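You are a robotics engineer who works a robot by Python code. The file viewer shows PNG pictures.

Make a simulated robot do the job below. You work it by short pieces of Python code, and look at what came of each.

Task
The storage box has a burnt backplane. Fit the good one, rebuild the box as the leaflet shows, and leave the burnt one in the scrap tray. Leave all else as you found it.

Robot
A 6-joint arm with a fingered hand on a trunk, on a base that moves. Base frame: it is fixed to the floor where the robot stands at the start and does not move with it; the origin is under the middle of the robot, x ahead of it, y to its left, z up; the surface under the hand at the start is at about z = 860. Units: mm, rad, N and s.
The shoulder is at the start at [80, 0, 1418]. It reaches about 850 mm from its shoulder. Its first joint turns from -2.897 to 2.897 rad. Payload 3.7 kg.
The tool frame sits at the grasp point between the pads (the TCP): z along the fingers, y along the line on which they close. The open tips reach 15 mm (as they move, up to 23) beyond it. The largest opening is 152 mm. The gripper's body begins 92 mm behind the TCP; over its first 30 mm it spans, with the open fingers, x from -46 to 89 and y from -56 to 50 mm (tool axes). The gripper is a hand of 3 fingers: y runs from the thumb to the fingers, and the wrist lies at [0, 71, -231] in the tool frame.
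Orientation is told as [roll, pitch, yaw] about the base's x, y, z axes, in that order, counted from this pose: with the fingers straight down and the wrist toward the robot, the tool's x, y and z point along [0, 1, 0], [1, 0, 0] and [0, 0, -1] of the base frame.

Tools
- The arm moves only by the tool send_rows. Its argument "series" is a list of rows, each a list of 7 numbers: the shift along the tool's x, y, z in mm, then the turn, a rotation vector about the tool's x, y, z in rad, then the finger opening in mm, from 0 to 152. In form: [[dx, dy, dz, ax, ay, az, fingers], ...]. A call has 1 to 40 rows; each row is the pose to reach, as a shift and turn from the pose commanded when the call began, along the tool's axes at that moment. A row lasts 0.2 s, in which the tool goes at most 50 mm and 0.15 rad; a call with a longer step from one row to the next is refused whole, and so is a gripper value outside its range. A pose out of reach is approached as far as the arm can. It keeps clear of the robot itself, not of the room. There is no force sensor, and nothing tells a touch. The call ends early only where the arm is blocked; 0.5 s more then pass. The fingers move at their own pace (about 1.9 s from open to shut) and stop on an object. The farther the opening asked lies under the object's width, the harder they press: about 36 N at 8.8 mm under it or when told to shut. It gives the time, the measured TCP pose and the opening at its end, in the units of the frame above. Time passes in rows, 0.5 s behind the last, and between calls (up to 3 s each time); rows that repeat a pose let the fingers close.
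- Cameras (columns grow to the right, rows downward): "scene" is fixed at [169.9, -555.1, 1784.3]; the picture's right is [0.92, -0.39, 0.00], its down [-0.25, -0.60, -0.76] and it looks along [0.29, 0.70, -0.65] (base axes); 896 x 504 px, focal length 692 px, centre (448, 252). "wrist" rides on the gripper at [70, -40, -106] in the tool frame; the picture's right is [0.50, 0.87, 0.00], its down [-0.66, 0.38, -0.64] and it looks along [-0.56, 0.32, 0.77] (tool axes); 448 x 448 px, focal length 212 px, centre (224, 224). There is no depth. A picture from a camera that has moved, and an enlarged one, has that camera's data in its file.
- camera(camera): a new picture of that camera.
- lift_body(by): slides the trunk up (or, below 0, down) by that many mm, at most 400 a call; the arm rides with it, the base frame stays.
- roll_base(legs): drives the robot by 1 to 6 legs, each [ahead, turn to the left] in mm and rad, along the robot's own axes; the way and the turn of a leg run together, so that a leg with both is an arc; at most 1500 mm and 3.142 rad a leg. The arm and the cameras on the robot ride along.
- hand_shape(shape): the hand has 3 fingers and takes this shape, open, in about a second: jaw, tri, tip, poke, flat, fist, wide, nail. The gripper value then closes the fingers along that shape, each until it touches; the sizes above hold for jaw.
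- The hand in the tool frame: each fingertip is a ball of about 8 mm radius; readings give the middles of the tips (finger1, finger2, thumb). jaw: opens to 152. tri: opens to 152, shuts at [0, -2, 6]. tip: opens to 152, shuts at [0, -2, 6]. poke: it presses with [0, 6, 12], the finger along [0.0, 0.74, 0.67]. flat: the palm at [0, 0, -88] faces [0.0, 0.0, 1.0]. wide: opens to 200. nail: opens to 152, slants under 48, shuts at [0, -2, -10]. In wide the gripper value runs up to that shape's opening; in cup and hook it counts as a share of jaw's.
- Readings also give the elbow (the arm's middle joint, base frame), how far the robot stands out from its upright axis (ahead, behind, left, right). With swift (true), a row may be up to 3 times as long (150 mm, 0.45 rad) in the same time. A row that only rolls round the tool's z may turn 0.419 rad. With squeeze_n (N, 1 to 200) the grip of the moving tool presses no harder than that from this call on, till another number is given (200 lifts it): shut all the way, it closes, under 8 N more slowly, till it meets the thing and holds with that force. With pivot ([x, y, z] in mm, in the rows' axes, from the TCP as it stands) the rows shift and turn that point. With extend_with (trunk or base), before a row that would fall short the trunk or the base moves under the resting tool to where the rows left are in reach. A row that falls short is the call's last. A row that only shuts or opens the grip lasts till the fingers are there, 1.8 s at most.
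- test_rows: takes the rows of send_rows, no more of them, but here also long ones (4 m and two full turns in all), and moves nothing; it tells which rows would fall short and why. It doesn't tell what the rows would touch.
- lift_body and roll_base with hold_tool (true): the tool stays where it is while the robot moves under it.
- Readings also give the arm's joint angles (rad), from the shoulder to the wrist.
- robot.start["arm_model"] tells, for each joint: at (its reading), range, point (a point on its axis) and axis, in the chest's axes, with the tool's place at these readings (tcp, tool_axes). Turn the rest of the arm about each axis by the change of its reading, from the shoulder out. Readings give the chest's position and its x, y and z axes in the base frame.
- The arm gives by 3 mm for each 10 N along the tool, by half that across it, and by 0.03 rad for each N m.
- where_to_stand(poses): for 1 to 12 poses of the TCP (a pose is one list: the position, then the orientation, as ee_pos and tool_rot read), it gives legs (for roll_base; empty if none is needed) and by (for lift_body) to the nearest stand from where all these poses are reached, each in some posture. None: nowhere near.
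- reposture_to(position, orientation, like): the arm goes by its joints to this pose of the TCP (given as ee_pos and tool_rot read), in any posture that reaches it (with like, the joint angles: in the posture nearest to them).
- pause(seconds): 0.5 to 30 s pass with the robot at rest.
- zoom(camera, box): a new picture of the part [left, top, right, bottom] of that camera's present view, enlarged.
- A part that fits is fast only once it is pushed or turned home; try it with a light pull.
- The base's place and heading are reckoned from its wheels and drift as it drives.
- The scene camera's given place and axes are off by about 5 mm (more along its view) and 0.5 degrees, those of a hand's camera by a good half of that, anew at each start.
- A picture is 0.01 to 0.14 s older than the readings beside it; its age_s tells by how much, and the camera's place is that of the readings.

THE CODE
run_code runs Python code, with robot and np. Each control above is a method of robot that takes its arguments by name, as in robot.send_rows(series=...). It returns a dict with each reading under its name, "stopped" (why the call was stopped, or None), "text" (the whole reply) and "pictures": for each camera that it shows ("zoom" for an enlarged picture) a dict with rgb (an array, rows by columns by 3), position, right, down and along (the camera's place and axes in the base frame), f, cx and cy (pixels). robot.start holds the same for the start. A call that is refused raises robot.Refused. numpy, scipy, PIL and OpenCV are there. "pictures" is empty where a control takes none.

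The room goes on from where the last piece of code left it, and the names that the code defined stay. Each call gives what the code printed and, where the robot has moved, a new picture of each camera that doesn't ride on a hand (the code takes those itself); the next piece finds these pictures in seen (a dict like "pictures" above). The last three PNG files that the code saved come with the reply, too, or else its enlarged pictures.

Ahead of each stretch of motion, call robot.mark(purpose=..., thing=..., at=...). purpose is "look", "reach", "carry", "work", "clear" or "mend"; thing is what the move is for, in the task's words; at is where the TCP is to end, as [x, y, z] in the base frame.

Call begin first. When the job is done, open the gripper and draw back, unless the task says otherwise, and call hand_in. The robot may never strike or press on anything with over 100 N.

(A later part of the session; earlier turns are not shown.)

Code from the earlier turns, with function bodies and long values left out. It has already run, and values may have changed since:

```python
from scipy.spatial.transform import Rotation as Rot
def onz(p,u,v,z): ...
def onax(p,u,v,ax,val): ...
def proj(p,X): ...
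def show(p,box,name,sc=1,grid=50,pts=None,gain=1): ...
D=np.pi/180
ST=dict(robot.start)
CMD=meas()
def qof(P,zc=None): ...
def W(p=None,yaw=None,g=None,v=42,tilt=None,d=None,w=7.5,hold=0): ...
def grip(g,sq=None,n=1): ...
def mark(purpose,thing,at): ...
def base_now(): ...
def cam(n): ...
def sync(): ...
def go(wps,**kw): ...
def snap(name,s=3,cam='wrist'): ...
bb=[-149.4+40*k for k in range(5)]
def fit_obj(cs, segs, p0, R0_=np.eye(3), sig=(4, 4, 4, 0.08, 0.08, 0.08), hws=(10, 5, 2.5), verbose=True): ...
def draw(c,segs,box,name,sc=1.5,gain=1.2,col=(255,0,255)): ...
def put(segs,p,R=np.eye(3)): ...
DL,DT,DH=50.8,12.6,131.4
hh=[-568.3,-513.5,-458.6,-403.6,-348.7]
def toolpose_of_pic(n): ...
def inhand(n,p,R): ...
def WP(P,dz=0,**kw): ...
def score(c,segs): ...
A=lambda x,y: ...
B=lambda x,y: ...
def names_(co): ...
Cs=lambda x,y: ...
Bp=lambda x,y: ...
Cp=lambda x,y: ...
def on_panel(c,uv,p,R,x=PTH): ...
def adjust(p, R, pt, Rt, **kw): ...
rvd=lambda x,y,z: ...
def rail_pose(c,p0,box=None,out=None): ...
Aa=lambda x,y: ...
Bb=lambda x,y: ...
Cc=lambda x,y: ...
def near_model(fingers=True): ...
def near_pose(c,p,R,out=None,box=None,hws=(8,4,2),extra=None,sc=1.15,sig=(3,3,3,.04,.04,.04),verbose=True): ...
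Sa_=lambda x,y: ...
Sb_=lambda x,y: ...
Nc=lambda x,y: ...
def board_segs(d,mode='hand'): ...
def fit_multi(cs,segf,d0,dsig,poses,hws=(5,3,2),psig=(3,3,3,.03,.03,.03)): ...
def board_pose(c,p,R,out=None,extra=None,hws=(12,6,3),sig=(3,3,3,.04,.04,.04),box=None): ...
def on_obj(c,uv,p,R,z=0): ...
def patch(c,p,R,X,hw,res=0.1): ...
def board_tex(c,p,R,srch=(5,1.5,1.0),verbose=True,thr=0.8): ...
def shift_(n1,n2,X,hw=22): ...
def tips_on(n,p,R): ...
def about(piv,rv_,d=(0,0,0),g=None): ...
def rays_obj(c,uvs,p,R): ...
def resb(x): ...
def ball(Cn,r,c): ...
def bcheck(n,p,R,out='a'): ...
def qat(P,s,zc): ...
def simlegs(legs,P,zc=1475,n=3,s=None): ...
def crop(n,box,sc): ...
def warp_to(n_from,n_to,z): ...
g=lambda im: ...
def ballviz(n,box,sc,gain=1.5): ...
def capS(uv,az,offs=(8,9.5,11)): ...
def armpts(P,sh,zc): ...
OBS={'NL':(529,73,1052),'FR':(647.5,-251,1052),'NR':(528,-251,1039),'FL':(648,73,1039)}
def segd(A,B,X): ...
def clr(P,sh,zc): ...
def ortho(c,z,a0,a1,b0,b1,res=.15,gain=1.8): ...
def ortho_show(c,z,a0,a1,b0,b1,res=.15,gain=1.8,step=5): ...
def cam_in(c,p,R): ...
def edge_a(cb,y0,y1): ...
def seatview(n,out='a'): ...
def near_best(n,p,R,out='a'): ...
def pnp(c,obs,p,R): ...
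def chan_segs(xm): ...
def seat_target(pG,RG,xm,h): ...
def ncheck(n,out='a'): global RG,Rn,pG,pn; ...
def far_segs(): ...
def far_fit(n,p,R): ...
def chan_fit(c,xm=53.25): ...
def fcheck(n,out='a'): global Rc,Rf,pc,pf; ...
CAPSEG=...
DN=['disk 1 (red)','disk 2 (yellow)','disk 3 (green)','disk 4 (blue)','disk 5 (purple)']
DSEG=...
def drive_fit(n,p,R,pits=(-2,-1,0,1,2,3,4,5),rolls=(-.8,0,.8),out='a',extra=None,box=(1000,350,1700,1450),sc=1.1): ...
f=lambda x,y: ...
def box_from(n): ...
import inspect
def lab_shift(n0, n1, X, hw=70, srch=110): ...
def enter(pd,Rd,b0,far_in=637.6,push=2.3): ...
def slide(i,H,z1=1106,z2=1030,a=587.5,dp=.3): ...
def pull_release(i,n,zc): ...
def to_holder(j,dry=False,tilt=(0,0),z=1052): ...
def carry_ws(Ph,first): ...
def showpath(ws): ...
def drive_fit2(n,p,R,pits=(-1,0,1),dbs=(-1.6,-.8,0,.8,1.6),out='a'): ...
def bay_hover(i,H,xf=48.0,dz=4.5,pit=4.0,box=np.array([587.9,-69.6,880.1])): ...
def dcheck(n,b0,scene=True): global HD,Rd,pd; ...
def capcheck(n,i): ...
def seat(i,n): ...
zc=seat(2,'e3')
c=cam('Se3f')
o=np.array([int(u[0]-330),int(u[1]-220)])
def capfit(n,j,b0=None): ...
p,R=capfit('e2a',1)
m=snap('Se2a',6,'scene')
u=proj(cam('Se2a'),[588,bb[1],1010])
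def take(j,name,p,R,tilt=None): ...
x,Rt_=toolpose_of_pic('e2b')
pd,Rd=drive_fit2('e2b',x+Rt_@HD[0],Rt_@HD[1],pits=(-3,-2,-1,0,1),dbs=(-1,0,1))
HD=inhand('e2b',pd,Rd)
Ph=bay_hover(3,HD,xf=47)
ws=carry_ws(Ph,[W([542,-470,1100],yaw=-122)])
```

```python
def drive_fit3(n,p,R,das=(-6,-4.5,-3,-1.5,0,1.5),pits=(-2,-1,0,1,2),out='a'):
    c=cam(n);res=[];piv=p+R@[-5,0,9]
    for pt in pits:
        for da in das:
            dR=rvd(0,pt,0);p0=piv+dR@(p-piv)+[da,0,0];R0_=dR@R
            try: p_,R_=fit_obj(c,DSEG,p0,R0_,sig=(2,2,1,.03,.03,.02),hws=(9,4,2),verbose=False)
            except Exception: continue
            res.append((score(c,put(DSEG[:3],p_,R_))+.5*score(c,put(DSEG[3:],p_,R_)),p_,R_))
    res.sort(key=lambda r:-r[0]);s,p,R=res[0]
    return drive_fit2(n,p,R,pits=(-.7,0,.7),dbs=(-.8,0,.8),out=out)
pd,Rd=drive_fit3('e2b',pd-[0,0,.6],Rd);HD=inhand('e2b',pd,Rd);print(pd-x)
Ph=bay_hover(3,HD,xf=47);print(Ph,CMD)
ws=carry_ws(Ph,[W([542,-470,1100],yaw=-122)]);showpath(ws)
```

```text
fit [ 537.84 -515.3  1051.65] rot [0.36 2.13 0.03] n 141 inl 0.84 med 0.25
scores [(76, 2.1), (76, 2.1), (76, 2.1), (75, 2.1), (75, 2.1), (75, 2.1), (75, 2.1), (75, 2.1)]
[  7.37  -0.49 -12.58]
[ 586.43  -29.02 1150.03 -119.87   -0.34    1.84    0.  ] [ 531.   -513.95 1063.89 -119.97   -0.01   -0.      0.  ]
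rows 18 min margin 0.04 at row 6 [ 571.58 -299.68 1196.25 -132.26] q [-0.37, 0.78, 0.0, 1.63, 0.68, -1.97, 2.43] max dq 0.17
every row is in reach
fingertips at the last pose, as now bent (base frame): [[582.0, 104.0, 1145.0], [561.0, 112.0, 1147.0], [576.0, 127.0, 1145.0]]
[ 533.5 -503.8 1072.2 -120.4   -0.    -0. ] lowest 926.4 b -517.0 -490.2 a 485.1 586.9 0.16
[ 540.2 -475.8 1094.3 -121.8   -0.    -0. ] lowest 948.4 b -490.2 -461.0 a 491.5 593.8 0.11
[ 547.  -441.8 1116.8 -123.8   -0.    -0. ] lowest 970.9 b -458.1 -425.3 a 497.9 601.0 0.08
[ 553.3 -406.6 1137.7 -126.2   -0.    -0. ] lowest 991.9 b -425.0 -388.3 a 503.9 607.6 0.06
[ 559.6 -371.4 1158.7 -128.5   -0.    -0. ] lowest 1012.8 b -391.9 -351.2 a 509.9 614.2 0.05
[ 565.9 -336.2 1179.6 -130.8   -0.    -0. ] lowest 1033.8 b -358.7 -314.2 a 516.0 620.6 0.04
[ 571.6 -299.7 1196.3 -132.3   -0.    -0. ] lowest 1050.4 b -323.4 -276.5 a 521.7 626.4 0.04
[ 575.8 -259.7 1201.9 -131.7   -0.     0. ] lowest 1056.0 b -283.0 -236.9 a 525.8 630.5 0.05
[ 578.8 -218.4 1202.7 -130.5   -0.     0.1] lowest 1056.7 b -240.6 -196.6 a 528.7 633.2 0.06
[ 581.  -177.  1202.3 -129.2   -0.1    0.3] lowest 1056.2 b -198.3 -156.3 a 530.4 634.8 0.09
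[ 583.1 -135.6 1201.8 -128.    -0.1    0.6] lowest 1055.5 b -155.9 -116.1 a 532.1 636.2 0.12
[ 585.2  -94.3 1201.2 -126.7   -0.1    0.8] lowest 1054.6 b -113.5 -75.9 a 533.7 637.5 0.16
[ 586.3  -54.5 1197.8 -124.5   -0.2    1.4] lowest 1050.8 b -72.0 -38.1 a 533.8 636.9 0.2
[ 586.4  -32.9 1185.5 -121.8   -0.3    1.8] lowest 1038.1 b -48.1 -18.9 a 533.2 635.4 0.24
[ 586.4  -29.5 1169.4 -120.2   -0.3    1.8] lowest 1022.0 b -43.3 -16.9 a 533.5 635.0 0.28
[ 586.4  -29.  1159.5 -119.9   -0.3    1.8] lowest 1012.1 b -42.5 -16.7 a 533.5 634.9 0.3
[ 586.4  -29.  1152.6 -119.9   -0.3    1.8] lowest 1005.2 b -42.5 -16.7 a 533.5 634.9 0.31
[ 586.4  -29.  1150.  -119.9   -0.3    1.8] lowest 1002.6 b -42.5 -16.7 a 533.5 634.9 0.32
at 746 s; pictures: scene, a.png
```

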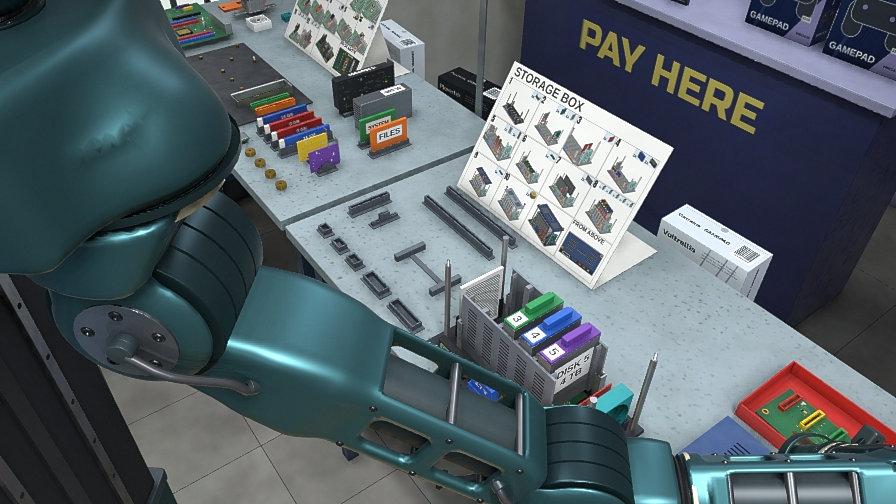

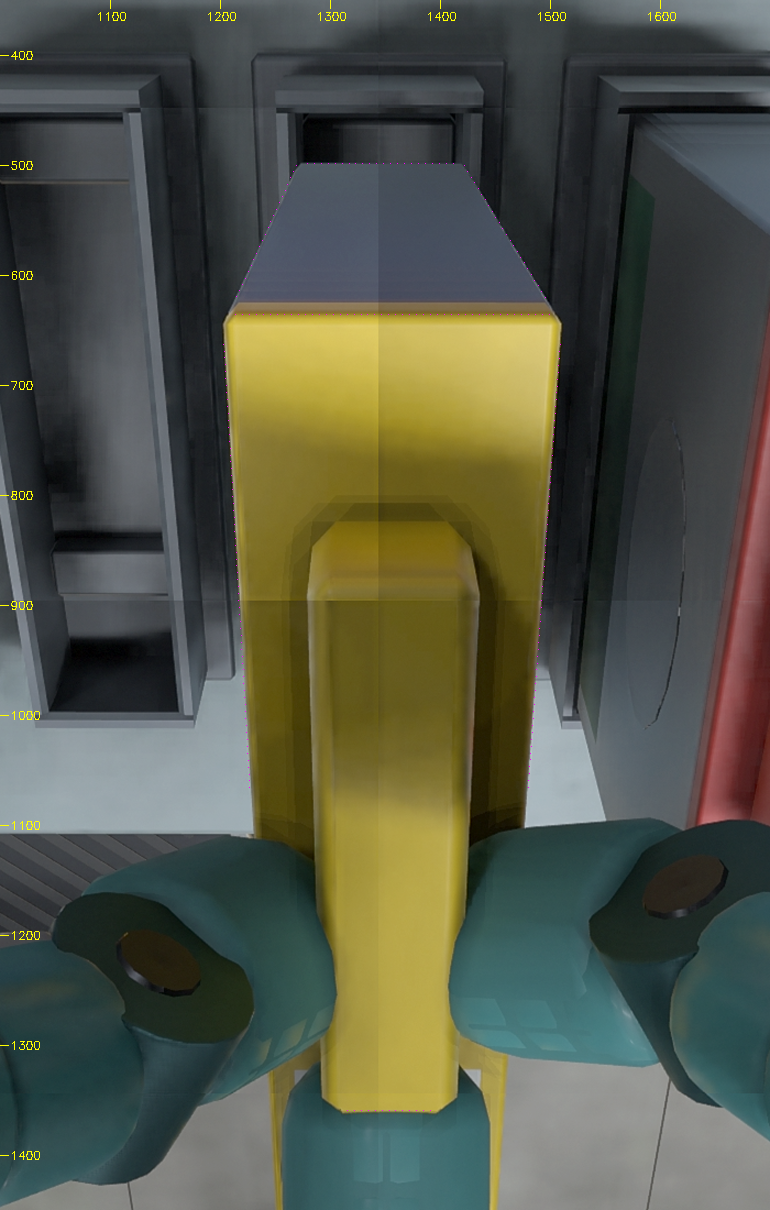

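```python
go(ws)
dcheck('e2c',bb[3])
```

```text
rows 18 min margin 0.04 at row 6 [ 571.58 -299.68 1196.25 -132.26] q [-0.37, 0.78, 0.0, 1.63, 0.68, -1.97, 2.43] max dq 0.17
t 750.4 stop None meas [ 588.23  -28.16 1150.51 -120.     -0.43    1.89   15.3 ] err [ 1.8   0.87  0.48 -0.13 -0.09  0.05] trunk 1474.0 q [-0.925, 0.782, 0.0, 1.422, 0.478, -1.688, 2.546] tips [[11.7, 7.0, 4.9], [-10.4, 5.9, 4.4], [-0.8, -11.8, 4.7]]
fit [ 596.11  -29.11 1137.65] rot [ 0.45  3.69 -0.14] n 142 inl 0.91 med 0.25
scores [(77, 3.7), (77, 3.7), (77, 3.7), (77, 3.7), (77, 3.7), (77, 3.7), (77, 3.7), (76, 3.7)]
in hand [ 7.32 -3.52 12.34] far [ 638.36  -28.18 1003.26] near [ 536.98  -27.97 1009.79]
at 750 s; pictures: scene, b.png, a.png, c.png
```

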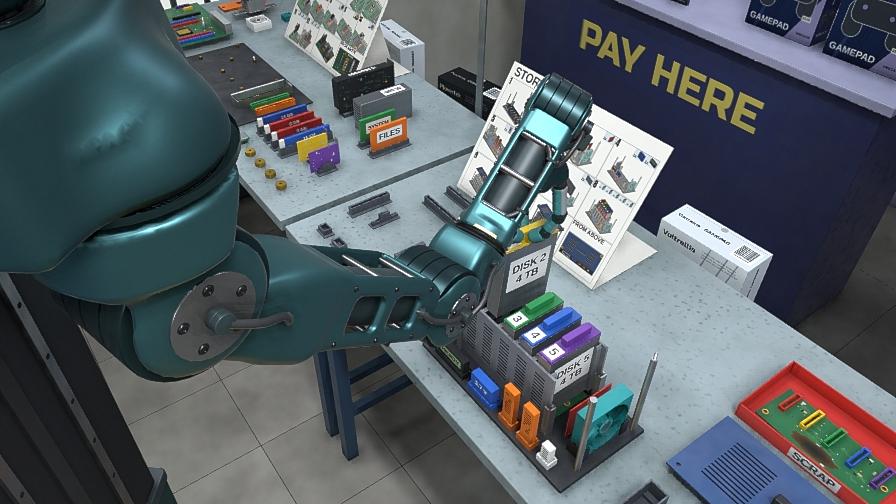

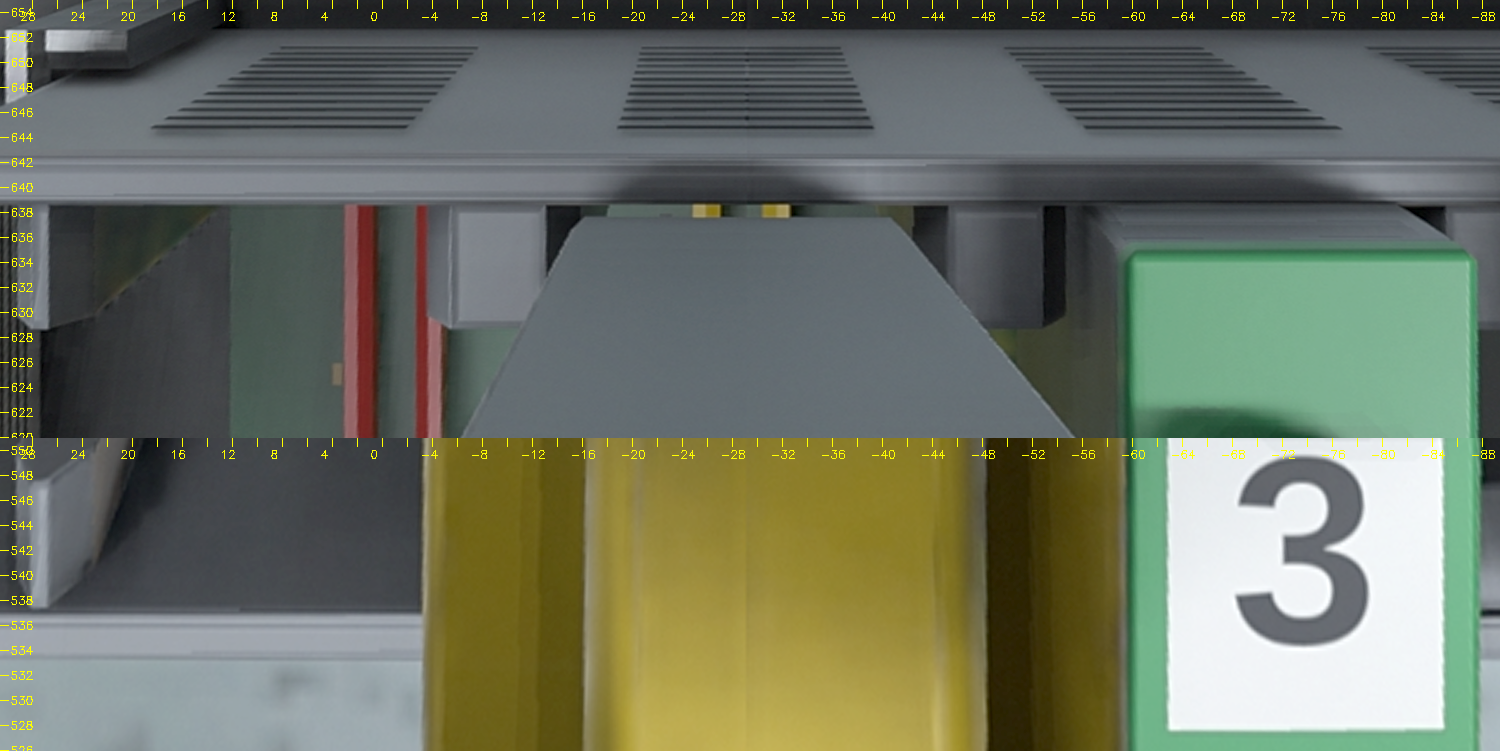

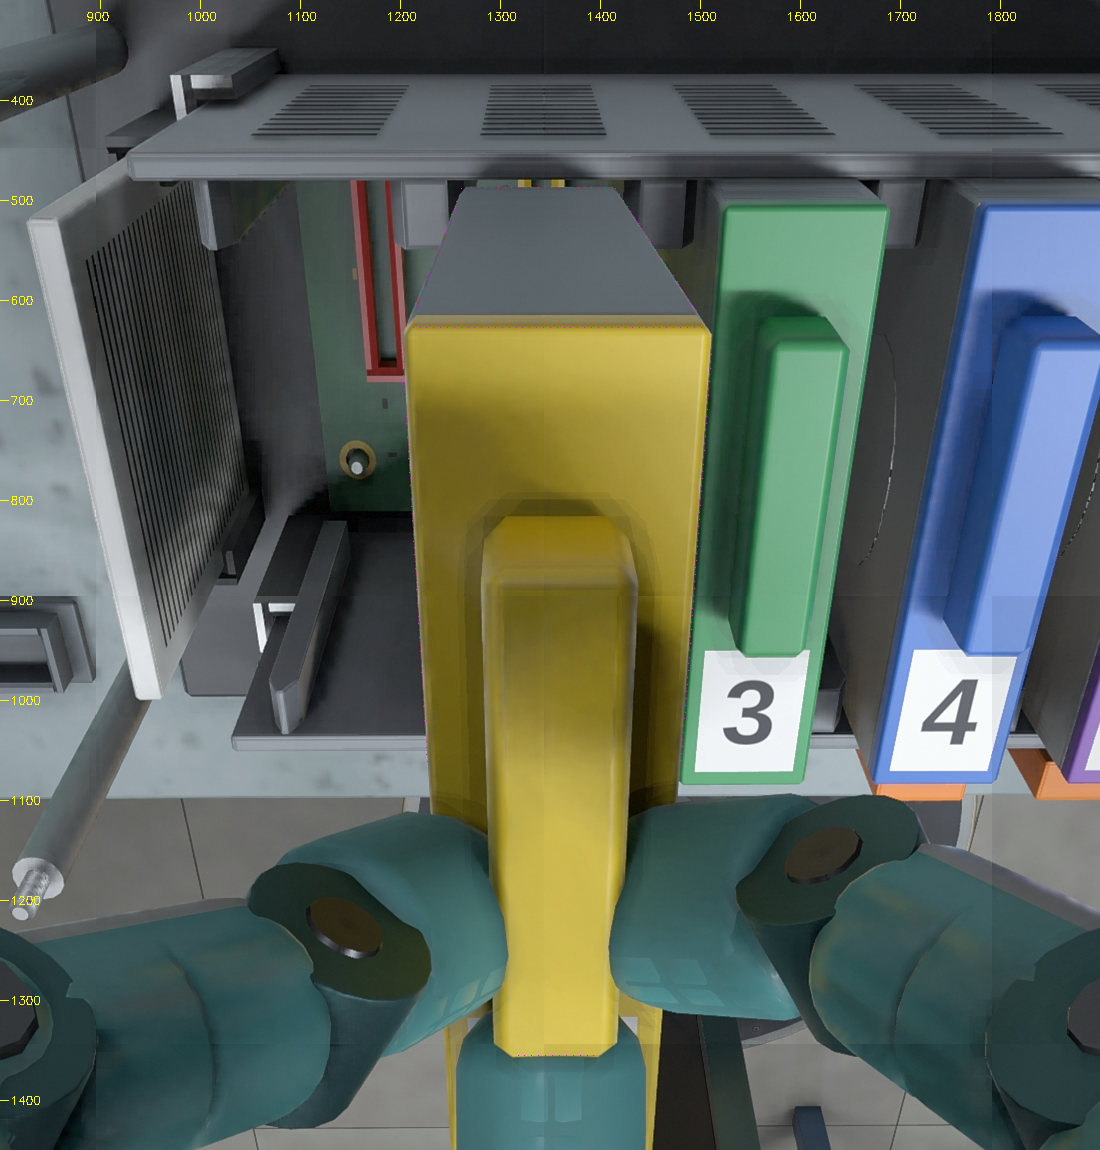

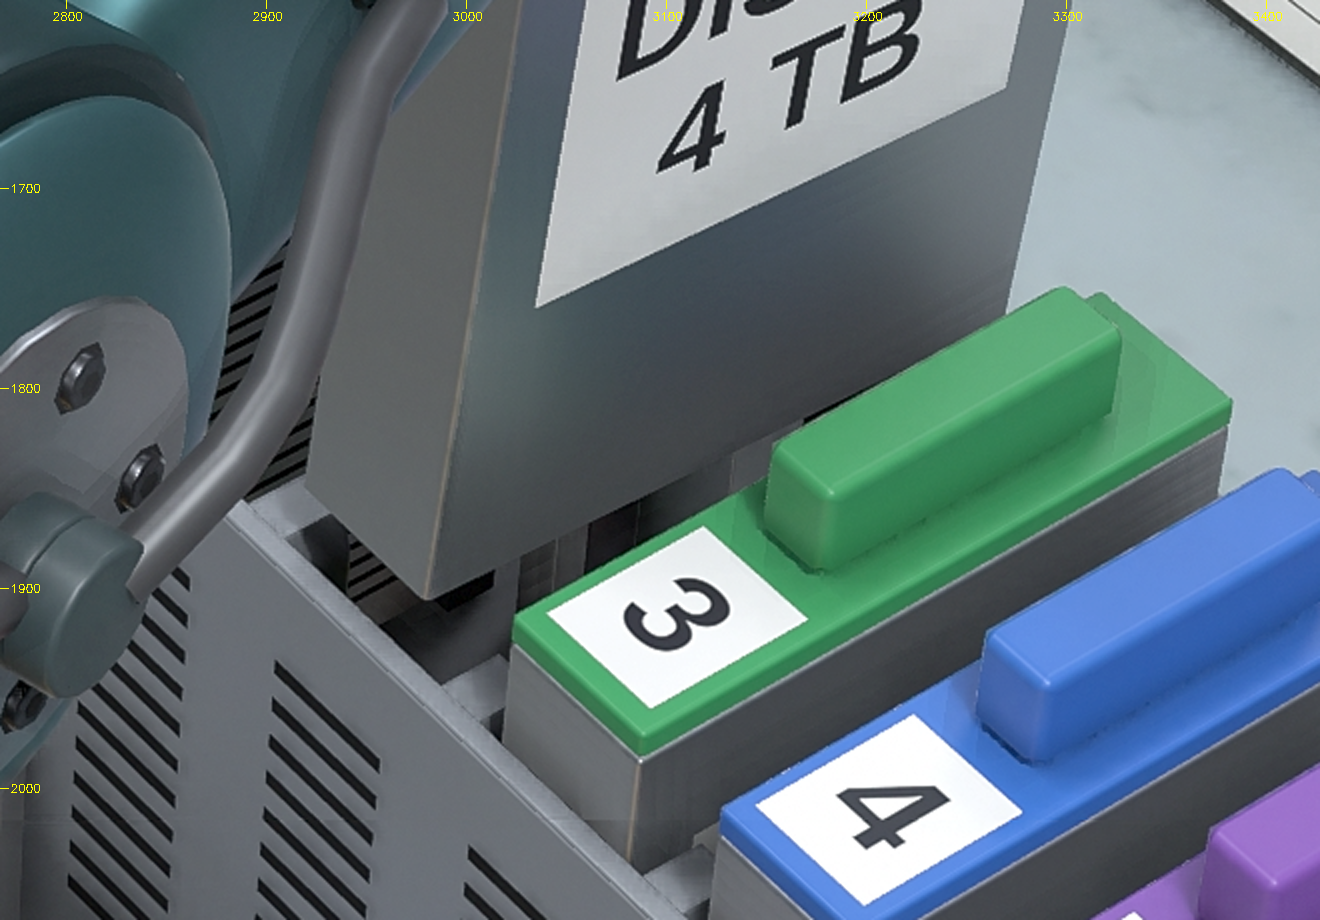

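```python
def enter(pd,Rd,b0,far_in=637.6,push=2.3):
    far=pd+Rd@[DL,0,-DH];pit=Rot.from_matrix(Rd).as_rotvec()[1]/D
    d1=np.array([min(0,far_in-1.6-far[0]),b0-far[1],995.0-far[2]]);d2=np.array([far_in+push-far[0],d1[1],d1[2]])
    P0=CMD.copy();P0[:3]+=d1*[1,1,.35];P1=CMD.copy();P1[:3]+=d1;P2=CMD.copy();P2[:3]+=d2
    P3=about(far,(0,-(pit-1.7),0),d=d2+[.2,0,0]);P4=P3.copy();P4[2]-=6
    print(d1,d2)
    go([WP(P0,v=3),WP(P1,v=3),WP(P2,v=2),WP(P3,v=3,w=1),WP(P4,v=2.5)],smooth=.8)
enter(pd,Rd,-29.2,far_in=638.6,push=2.0)
dcheck('e2d',bb[3])
```

```text
[-1.36 -1.02 -8.26] [ 2.24 -1.02 -8.26]
rows 10 min margin 0.32 at row 0 [ 585.71  -29.56 1148.5  -119.87] q [-0.92, 0.77, 0.0, 1.44, 0.48, -1.69, 2.55] max dq 0.03
t 753.6 stop None meas [ 584.46  -30.55 1133.27 -120.     -0.13    0.05   15.3 ] err [ 0.64 -0.51 -0.61 -0.13  0.21  0.19] trunk 1474.0 q [-0.925, 0.721, 0.0, 1.471, 0.473, -1.649, 2.524] tips [[11.7, 7.0, 4.9], [-10.4, 5.9, 4.4], [-0.8, -11.8, 4.7]]
fit [ 592.2  -31.1 1120.7] rot [ 0.61  2.38 -0.03] n 139 inl 0.96 med 0.27
scores [(79, 2.4), (79, 2.4), (79, 2.4), (79, 2.4), (79, 2.4), (79, 2.4), (78, 2.4), (77, 2.7)]
in hand [ 7.22 -3.52 12.38] far [637.49 -29.72 987.3 ] near [535.98 -29.7  991.53]
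at 754 s; pictures: scene, b.png, a.png, c.png
```

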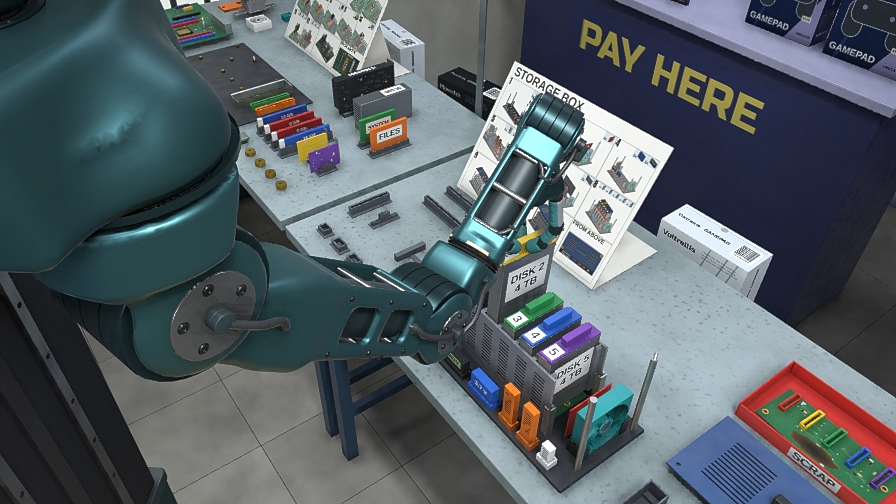

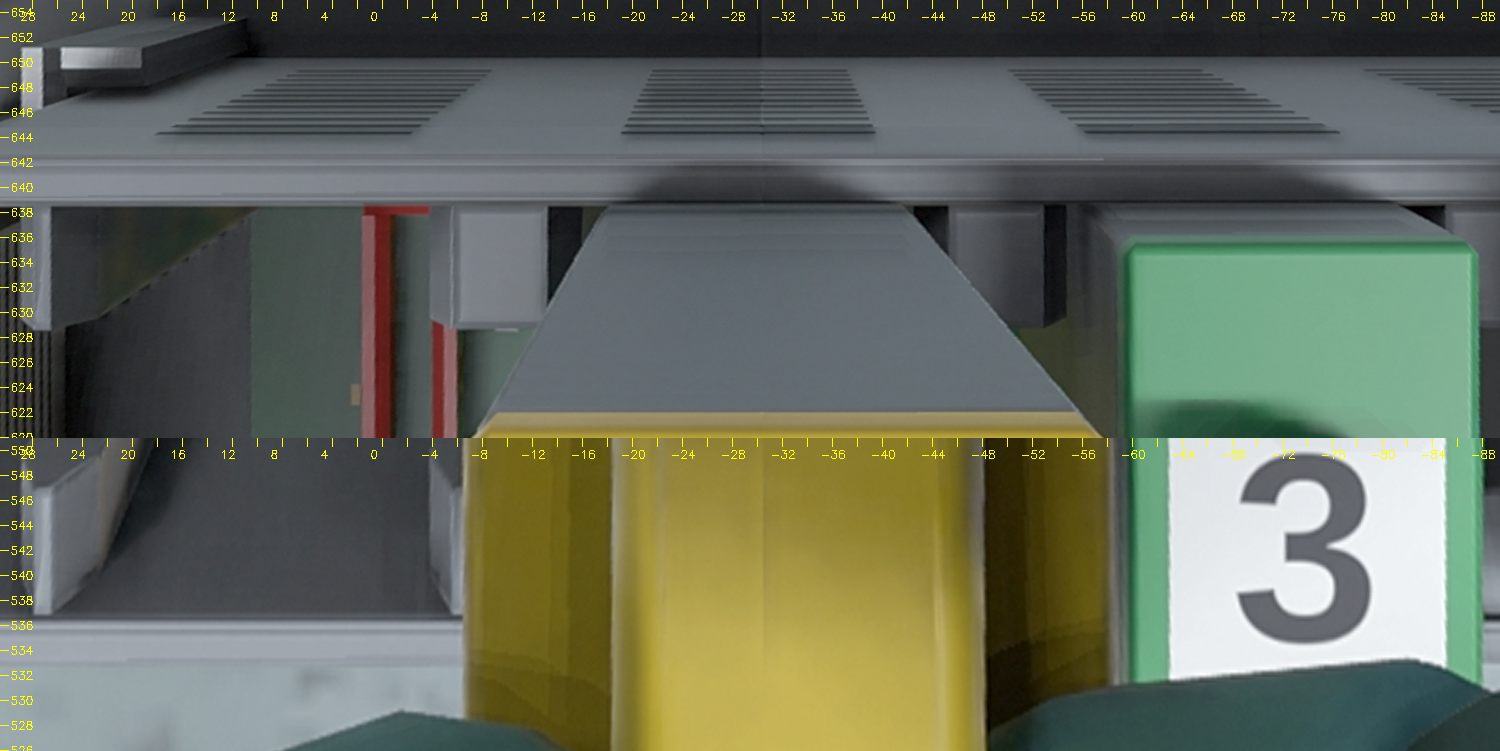

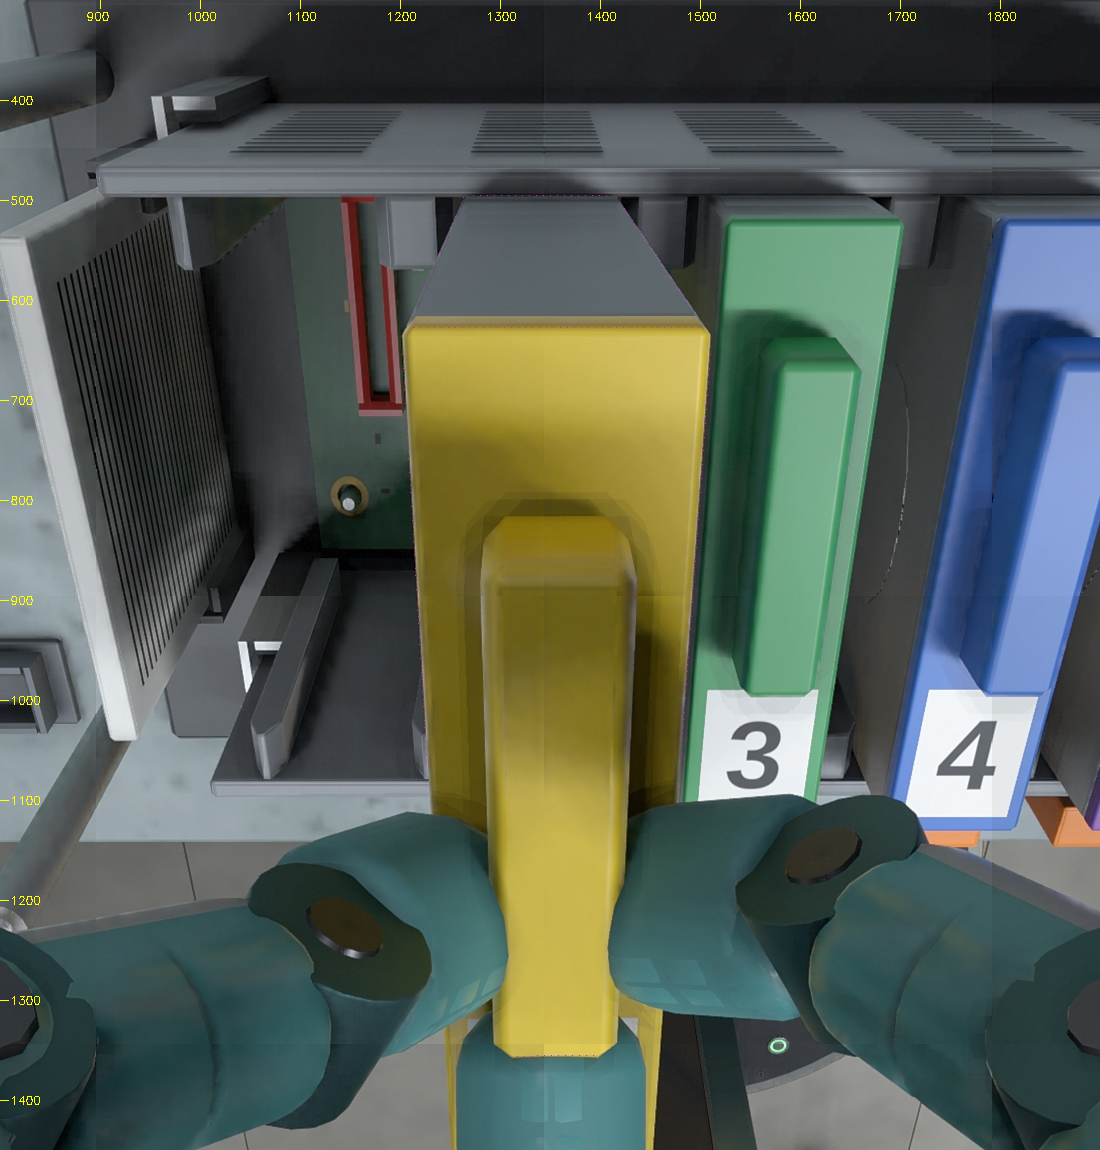

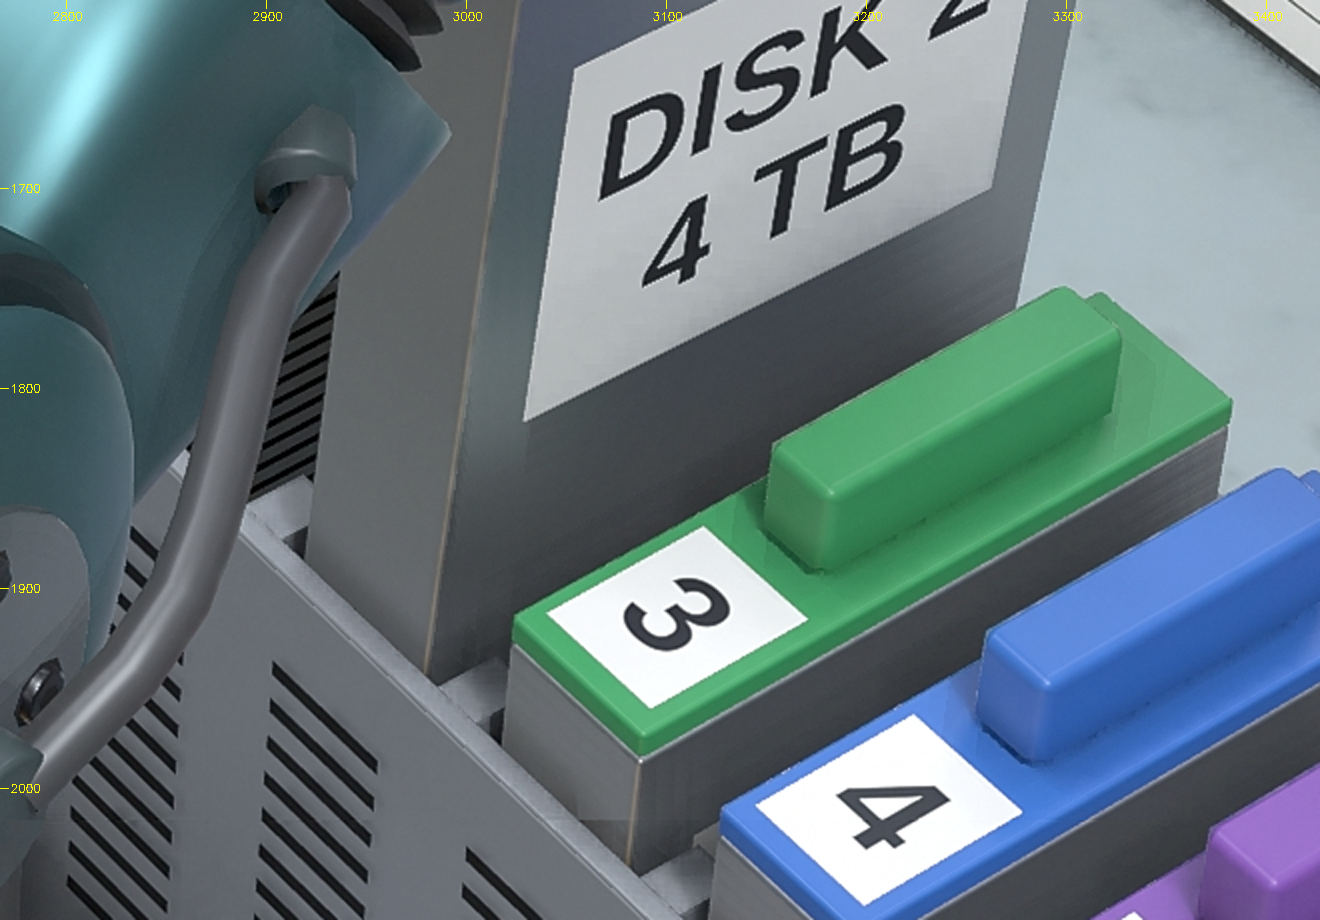

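```python
zc=seat(3,'e2');print(zc)
```

```text
[ 579.73  -28.69 1118.14 -119.91   -0.73   -1.67    0.  ] [ 579.06  -28.69 1042.09 -119.91   -0.73   -1.97    0.  ]
rows 10 min margin 0.36 at row 0 [ 583.07  -29.8  1131.01 -119.88] q [-0.93, 0.71, 0.0, 1.48, 0.47, -1.64, 2.52] max dq 0.04
t 756.1 stop None meas [ 580.55  -28.58 1040.58 -119.99   -0.75   -1.87   15.3 ] err [ 1.49  0.11 -1.51 -0.08 -0.02  0.1 ] trunk 1473.9 q [-0.939, 0.586, 0.0, 1.356, 0.456, -1.398, 2.402] tips [[11.7, 7.0, 4.9], [-10.8, 6.1, 3.7], [-0.8, -11.8, 4.7]]
fit [ 588.85  -29.48 1028.54] rot [ 0.31  1.38 -0.04] n 85 inl 0.99 med 0.22
neighbour [ 586.22  -69.8  1018.49] rel [ 2.63 40.32 10.06]
Traceback (most recent call last):
  File "code254", line 1, in <module>
    zc=seat(3,'e2');print(zc)
  File "code246", line 13, in seat
    assert abs(rel[0])<2 and abs(rel[1]-40)<1.6 and 7<rel[2]<12,rel
           ^^^^^^^^^^^^^^^^^^^^^^^^^^^^^^^^^^^^^^^^^^^^^^^^^^^^
AssertionError: [ 2.63 40.32 10.06]
at 756 s; pictures: scene, a.png, c.png
```

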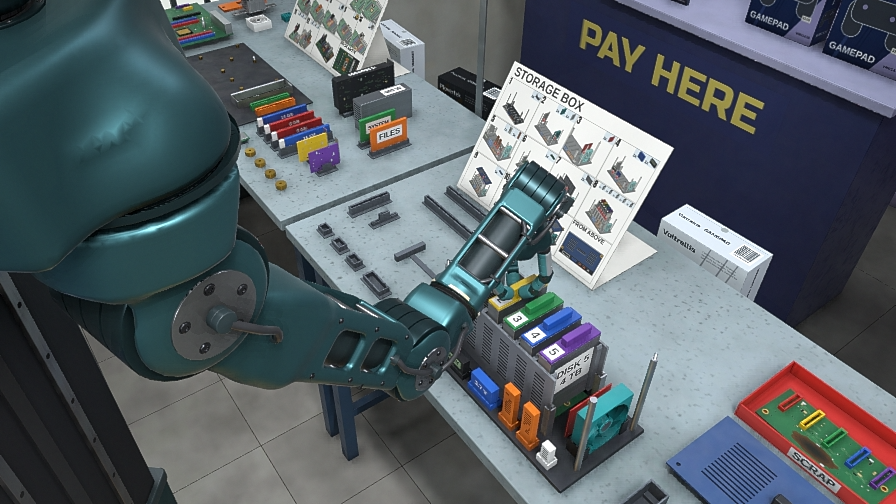

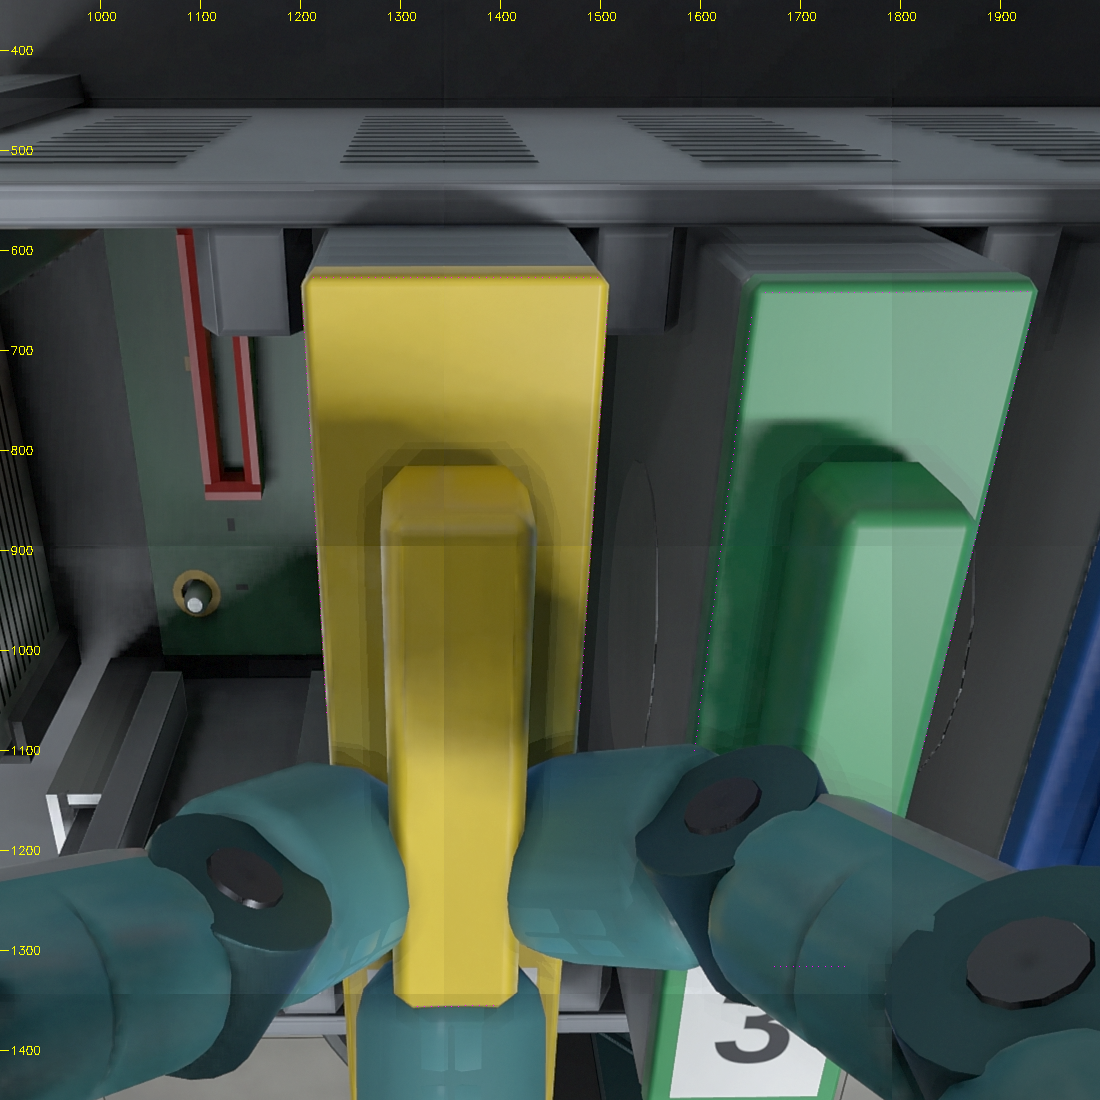

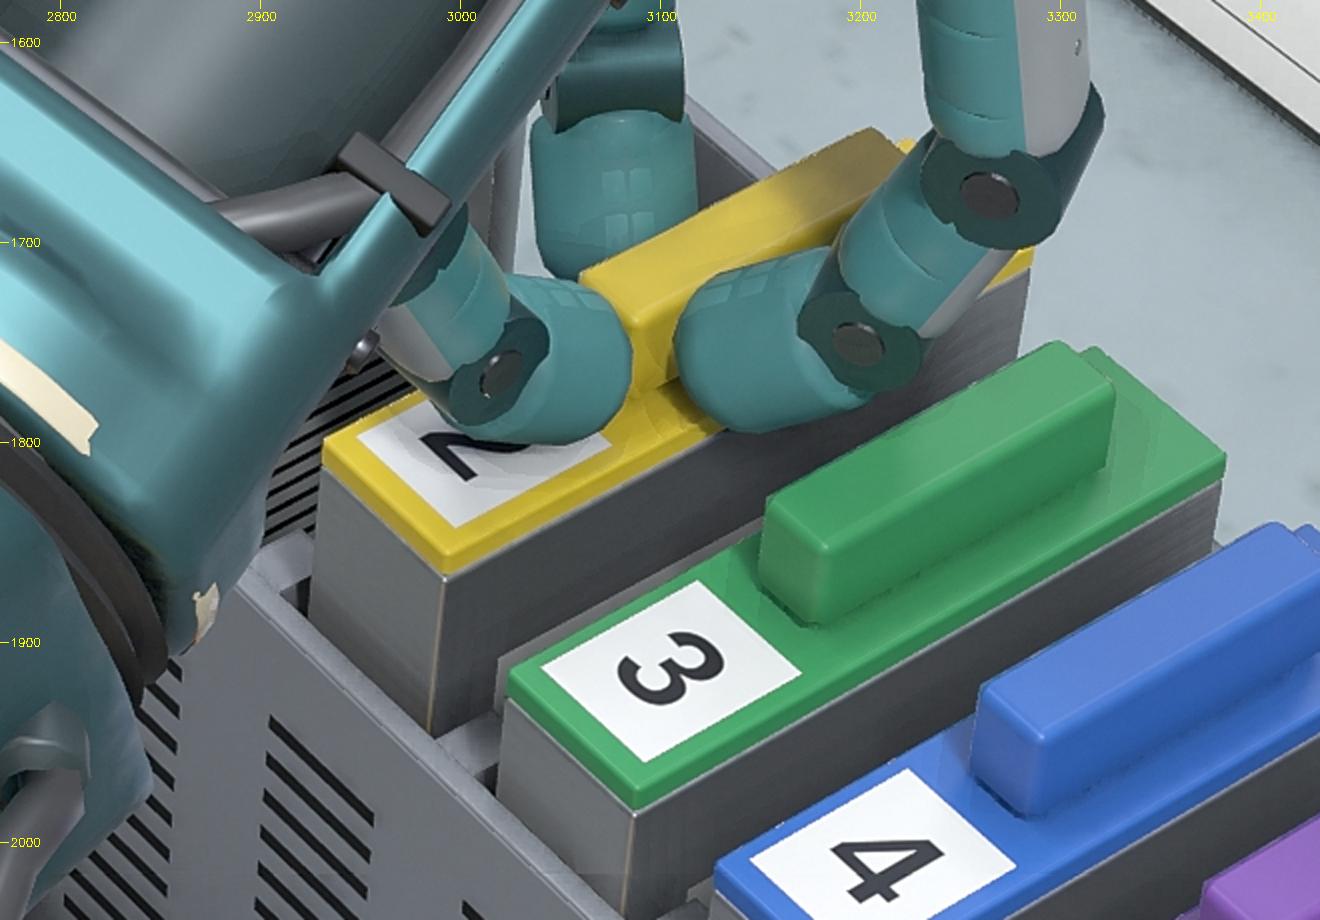

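```python
def press(i,n,d,h,dt=0):
    mark('work',DN[4-i],[CMD[0]+d[0],CMD[1]+d[1],CMD[2]-h]);P0=CMD.copy();d=np.r_[d,0]
    go([W(P0[:3]+d+[0,0,-2],v=2.5,tilt=P0[4:6]+[0,dt]),W(P0[:3]+d+[0,0,-h-8],v=2.5,hold=1)],smooth=.6)
    p,R,rel2=capcheck(n+'f',i);lab_shift('S'+n+'e','S'+n+'f',[540,bb[i]-11,1029],hw=22)
    return P0[2]-h
zc=press(3,'e2',[-1.5,-.2],9.3,dt=-.4);print(zc)
```

```text
rows 9 min margin 0.60 at row 0 [ 578.05  -28.83 1040.74 -119.91] q [-0.94, 0.58, 0.0, 1.37, 0.45, -1.4, 2.4] max dq 0.01
t 758.4 stop None meas [ 578.84  -28.43 1033.8  -119.94   -0.5    -3.02   15.8 ] err [ 1.28  0.46  9.01 -0.03  0.23 -0.65] trunk 1474.5 q [-0.941, 0.569, 0.0, 1.351, 0.457, -1.361, 2.384] tips [[11.0, 7.4, 4.7], [-10.0, 5.7, 4.0], [-0.8, -11.8, 4.7]]
fit [ 587.66  -29.16 1022.36] rot [ 0.4   0.67 -0.1 ] n 85 inl 0.99 med 0.03
neighbour [ 588.38  -68.3  1021.21] rel [-0.72 39.14  1.15]
px [-7.7 22.6] da,dz [-1.97 -6.95] corr 0.99
1032.7914256181914
at 758 s; pictures: scene, a.png, c.png
```

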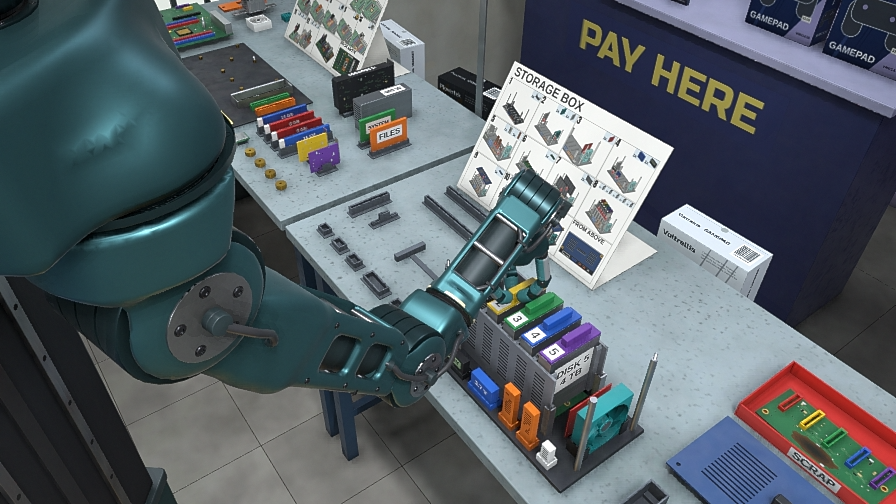

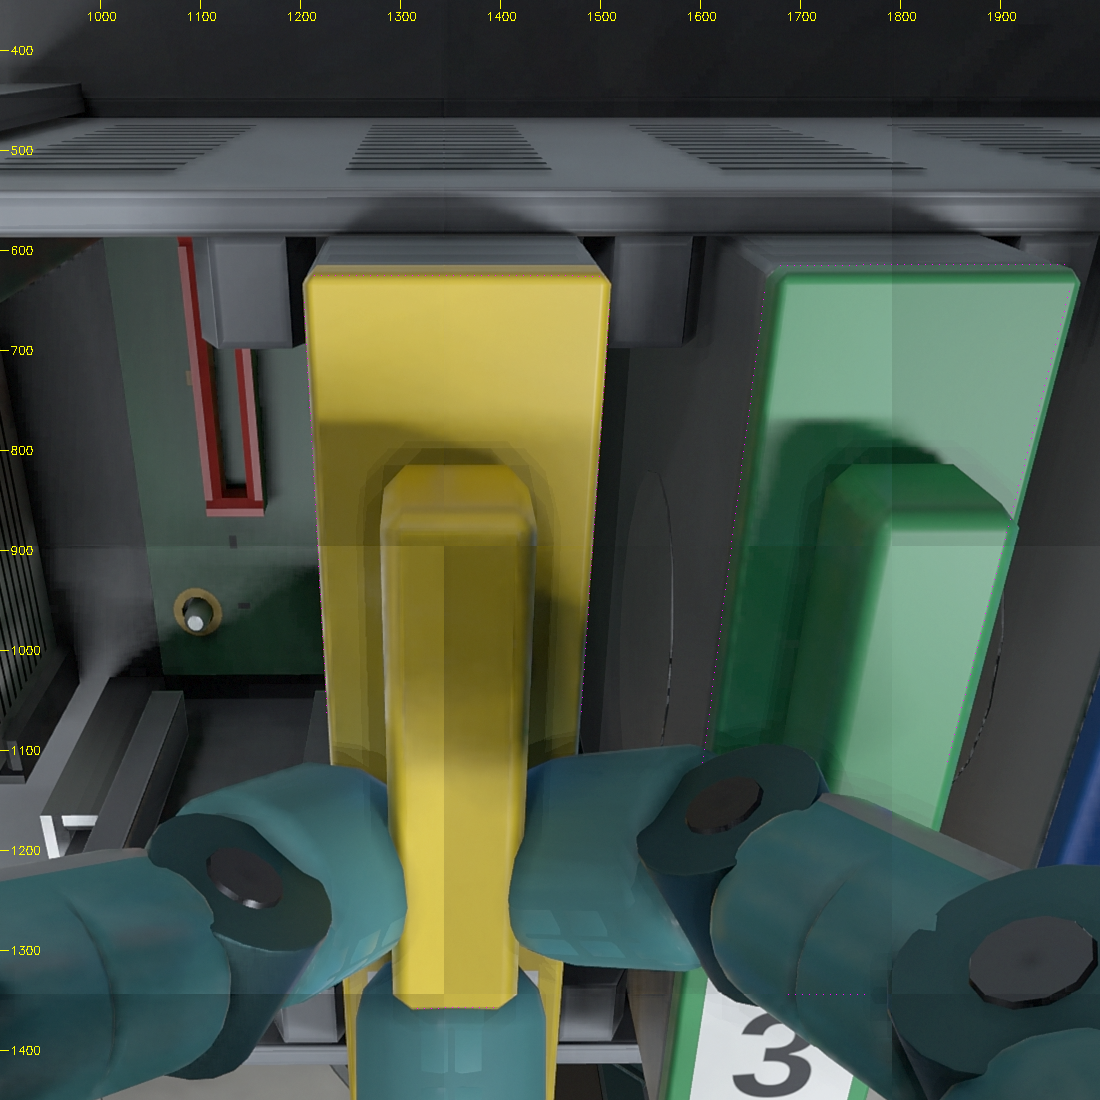

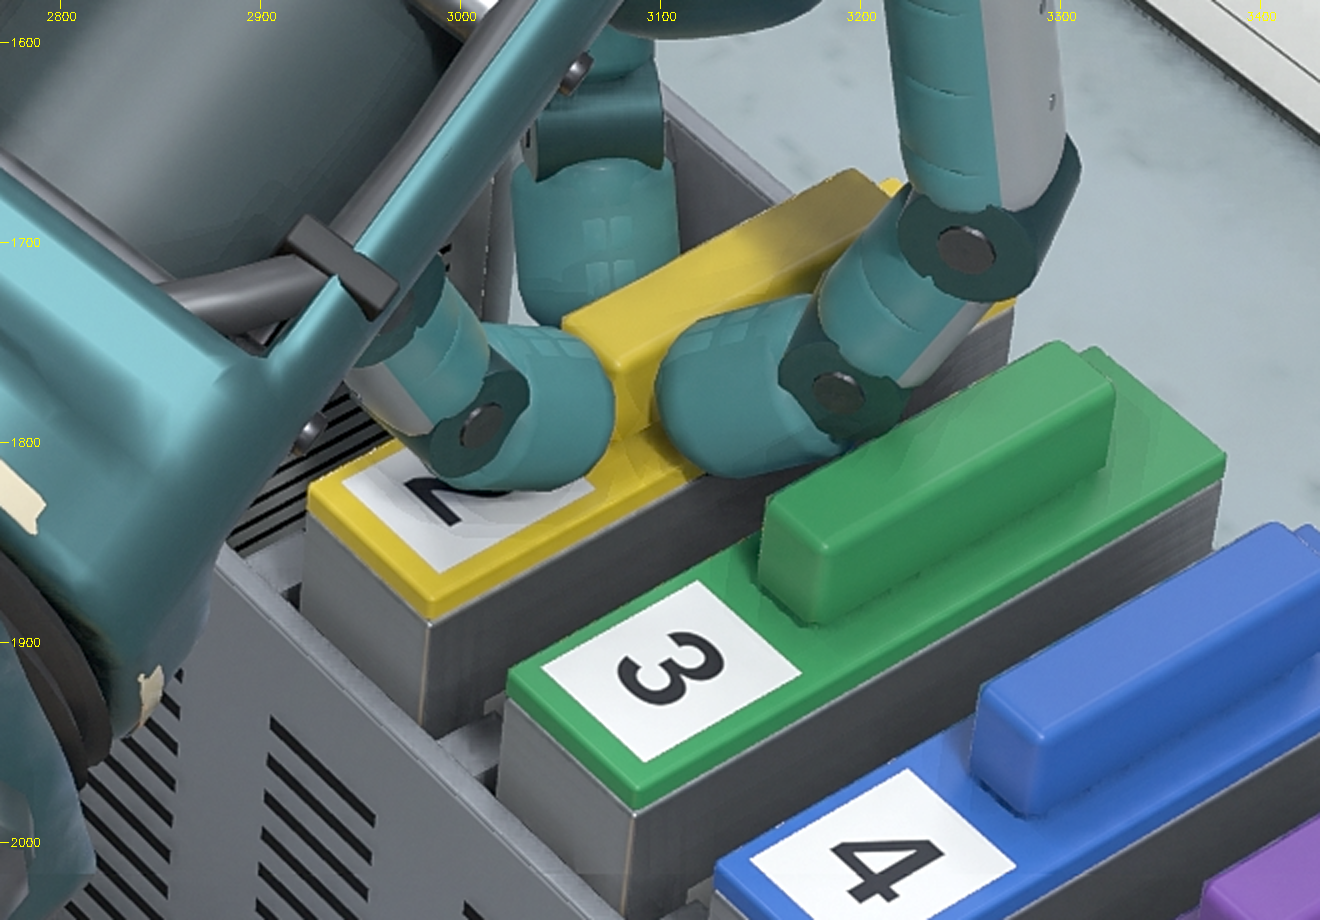

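```python
def cornerz(n,i,qs):
    c=cam(n);u=proj(c,[588,bb[i],1010]);o=np.array([int(u[0]-330),int(u[1]-220)])
    for q,k in qs:
        px=o+np.array(q)/2;print(k,onax(c,px[0],px[1],1,bb[k]-12.9))
cornerz('Se2f',3,[((430,621),3),((635,810),2)])
sync();print(CMD,base_now());print(OBS)
for zc_ in (1413,1400,1390,1380):
    for t in (0,-1.5,-2.6):
        print(zc_,t,[round(float(qof(np.array([531,hh[0],z,-120,0,t,0]),zc_)[1]),2) for z in (1019,1035,1052,1064)],clr(np.array([531,hh[0],1019,-120,0,t,0]),[78.6,-218.9],zc_))
```

```text
3 [ 537.37  -42.3  1017.64]
2 [ 537.29  -82.3  1017.75]
[ 577.63  -28.79 1024.82 -119.91   -0.71   -2.39    0.  ] [  15.5  -169.43   -0.66]
{'NL': (529, 73, 1052), 'FR': (647.5, -251, 1052), 'NR': (528, -251, 1039), 'FL': (648, 73, 1039), 'drv0_500': (500, -568.3, 1025), 'drv0_537': (537, -568.3, 1025), 'drv0_575': (575, -568.3, 1025), 'drv1_500': (500, -513.5, 1025), 'drv1_537': (537, -513.5, 1025), 'drv1_575': (575, -513.5, 1025), 'drv2_500': (500, -458.6, 1025), 'drv2_537': (537, -458.6, 1025), 'drv2_575': (575, -458.6, 1025), 'drv3_500': (500, -403.6, 1025), 'drv3_537': (537, -403.6, 1025), 'drv3_575': (575, -403.6, 1025), 'drv4_500': (500, -348.7, 1025), 'drv4_537': (537, -348.7, 1025), 'drv4_575': (575, -348.7, 1025)}
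1413 0 [-0.04, 0.01, 0.05, 0.08] (array([ 314., -451., 1321.]), 233, 'drv0_500')
1413 -1.5 [0.01, 0.05, 0.09, 0.12] (array([ 305., -445., 1290.]), 232, 'drv0_500')
1413 -2.6 [0.04, 0.08, 0.12, 0.14] (array([ 301., -443., 1279.]), 231, 'drv0_500')
1400 0 [-0.01, 0.04, 0.08, 0.1] (array([ 309., -446., 1287.]), 233, 'drv0_500')
1400 -1.5 [0.04, 0.08, 0.12, 0.13] (array([ 304., -444., 1271.]), 231, 'drv0_500')
1400 -2.6 [0.07, 0.11, 0.15, 0.12] (array([ 300., -442., 1262.]), 230, 'drv0_500')
1390 0 [0.03, 0.06, 0.1, 0.12] (array([ 308., -445., 1272.]), 232, 'drv0_500')
1390 -1.5 [0.07, 0.1, 0.14, 0.11] (array([ 303., -443., 1259.]), 230, 'drv0_500')
1390 -2.6 [0.1, 0.13, 0.13, 0.1] (array([ 300., -442., 1252.]), 229, 'drv0_500')
1380 0 [0.05, 0.08, 0.11, 0.1] (array([ 308., -444., 1260.]), 231, 'drv0_500')
1380 -1.5 [0.09, 0.12, 0.11, 0.09] (array([ 303., -443., 1249.]), 229, 'drv0_500')
1380 -2.6 [0.12, 0.15, 0.11, 0.08] (array([ 300., -442., 1242.]), 228, 'drv0_500')
at 758 s; pictures: scene
```

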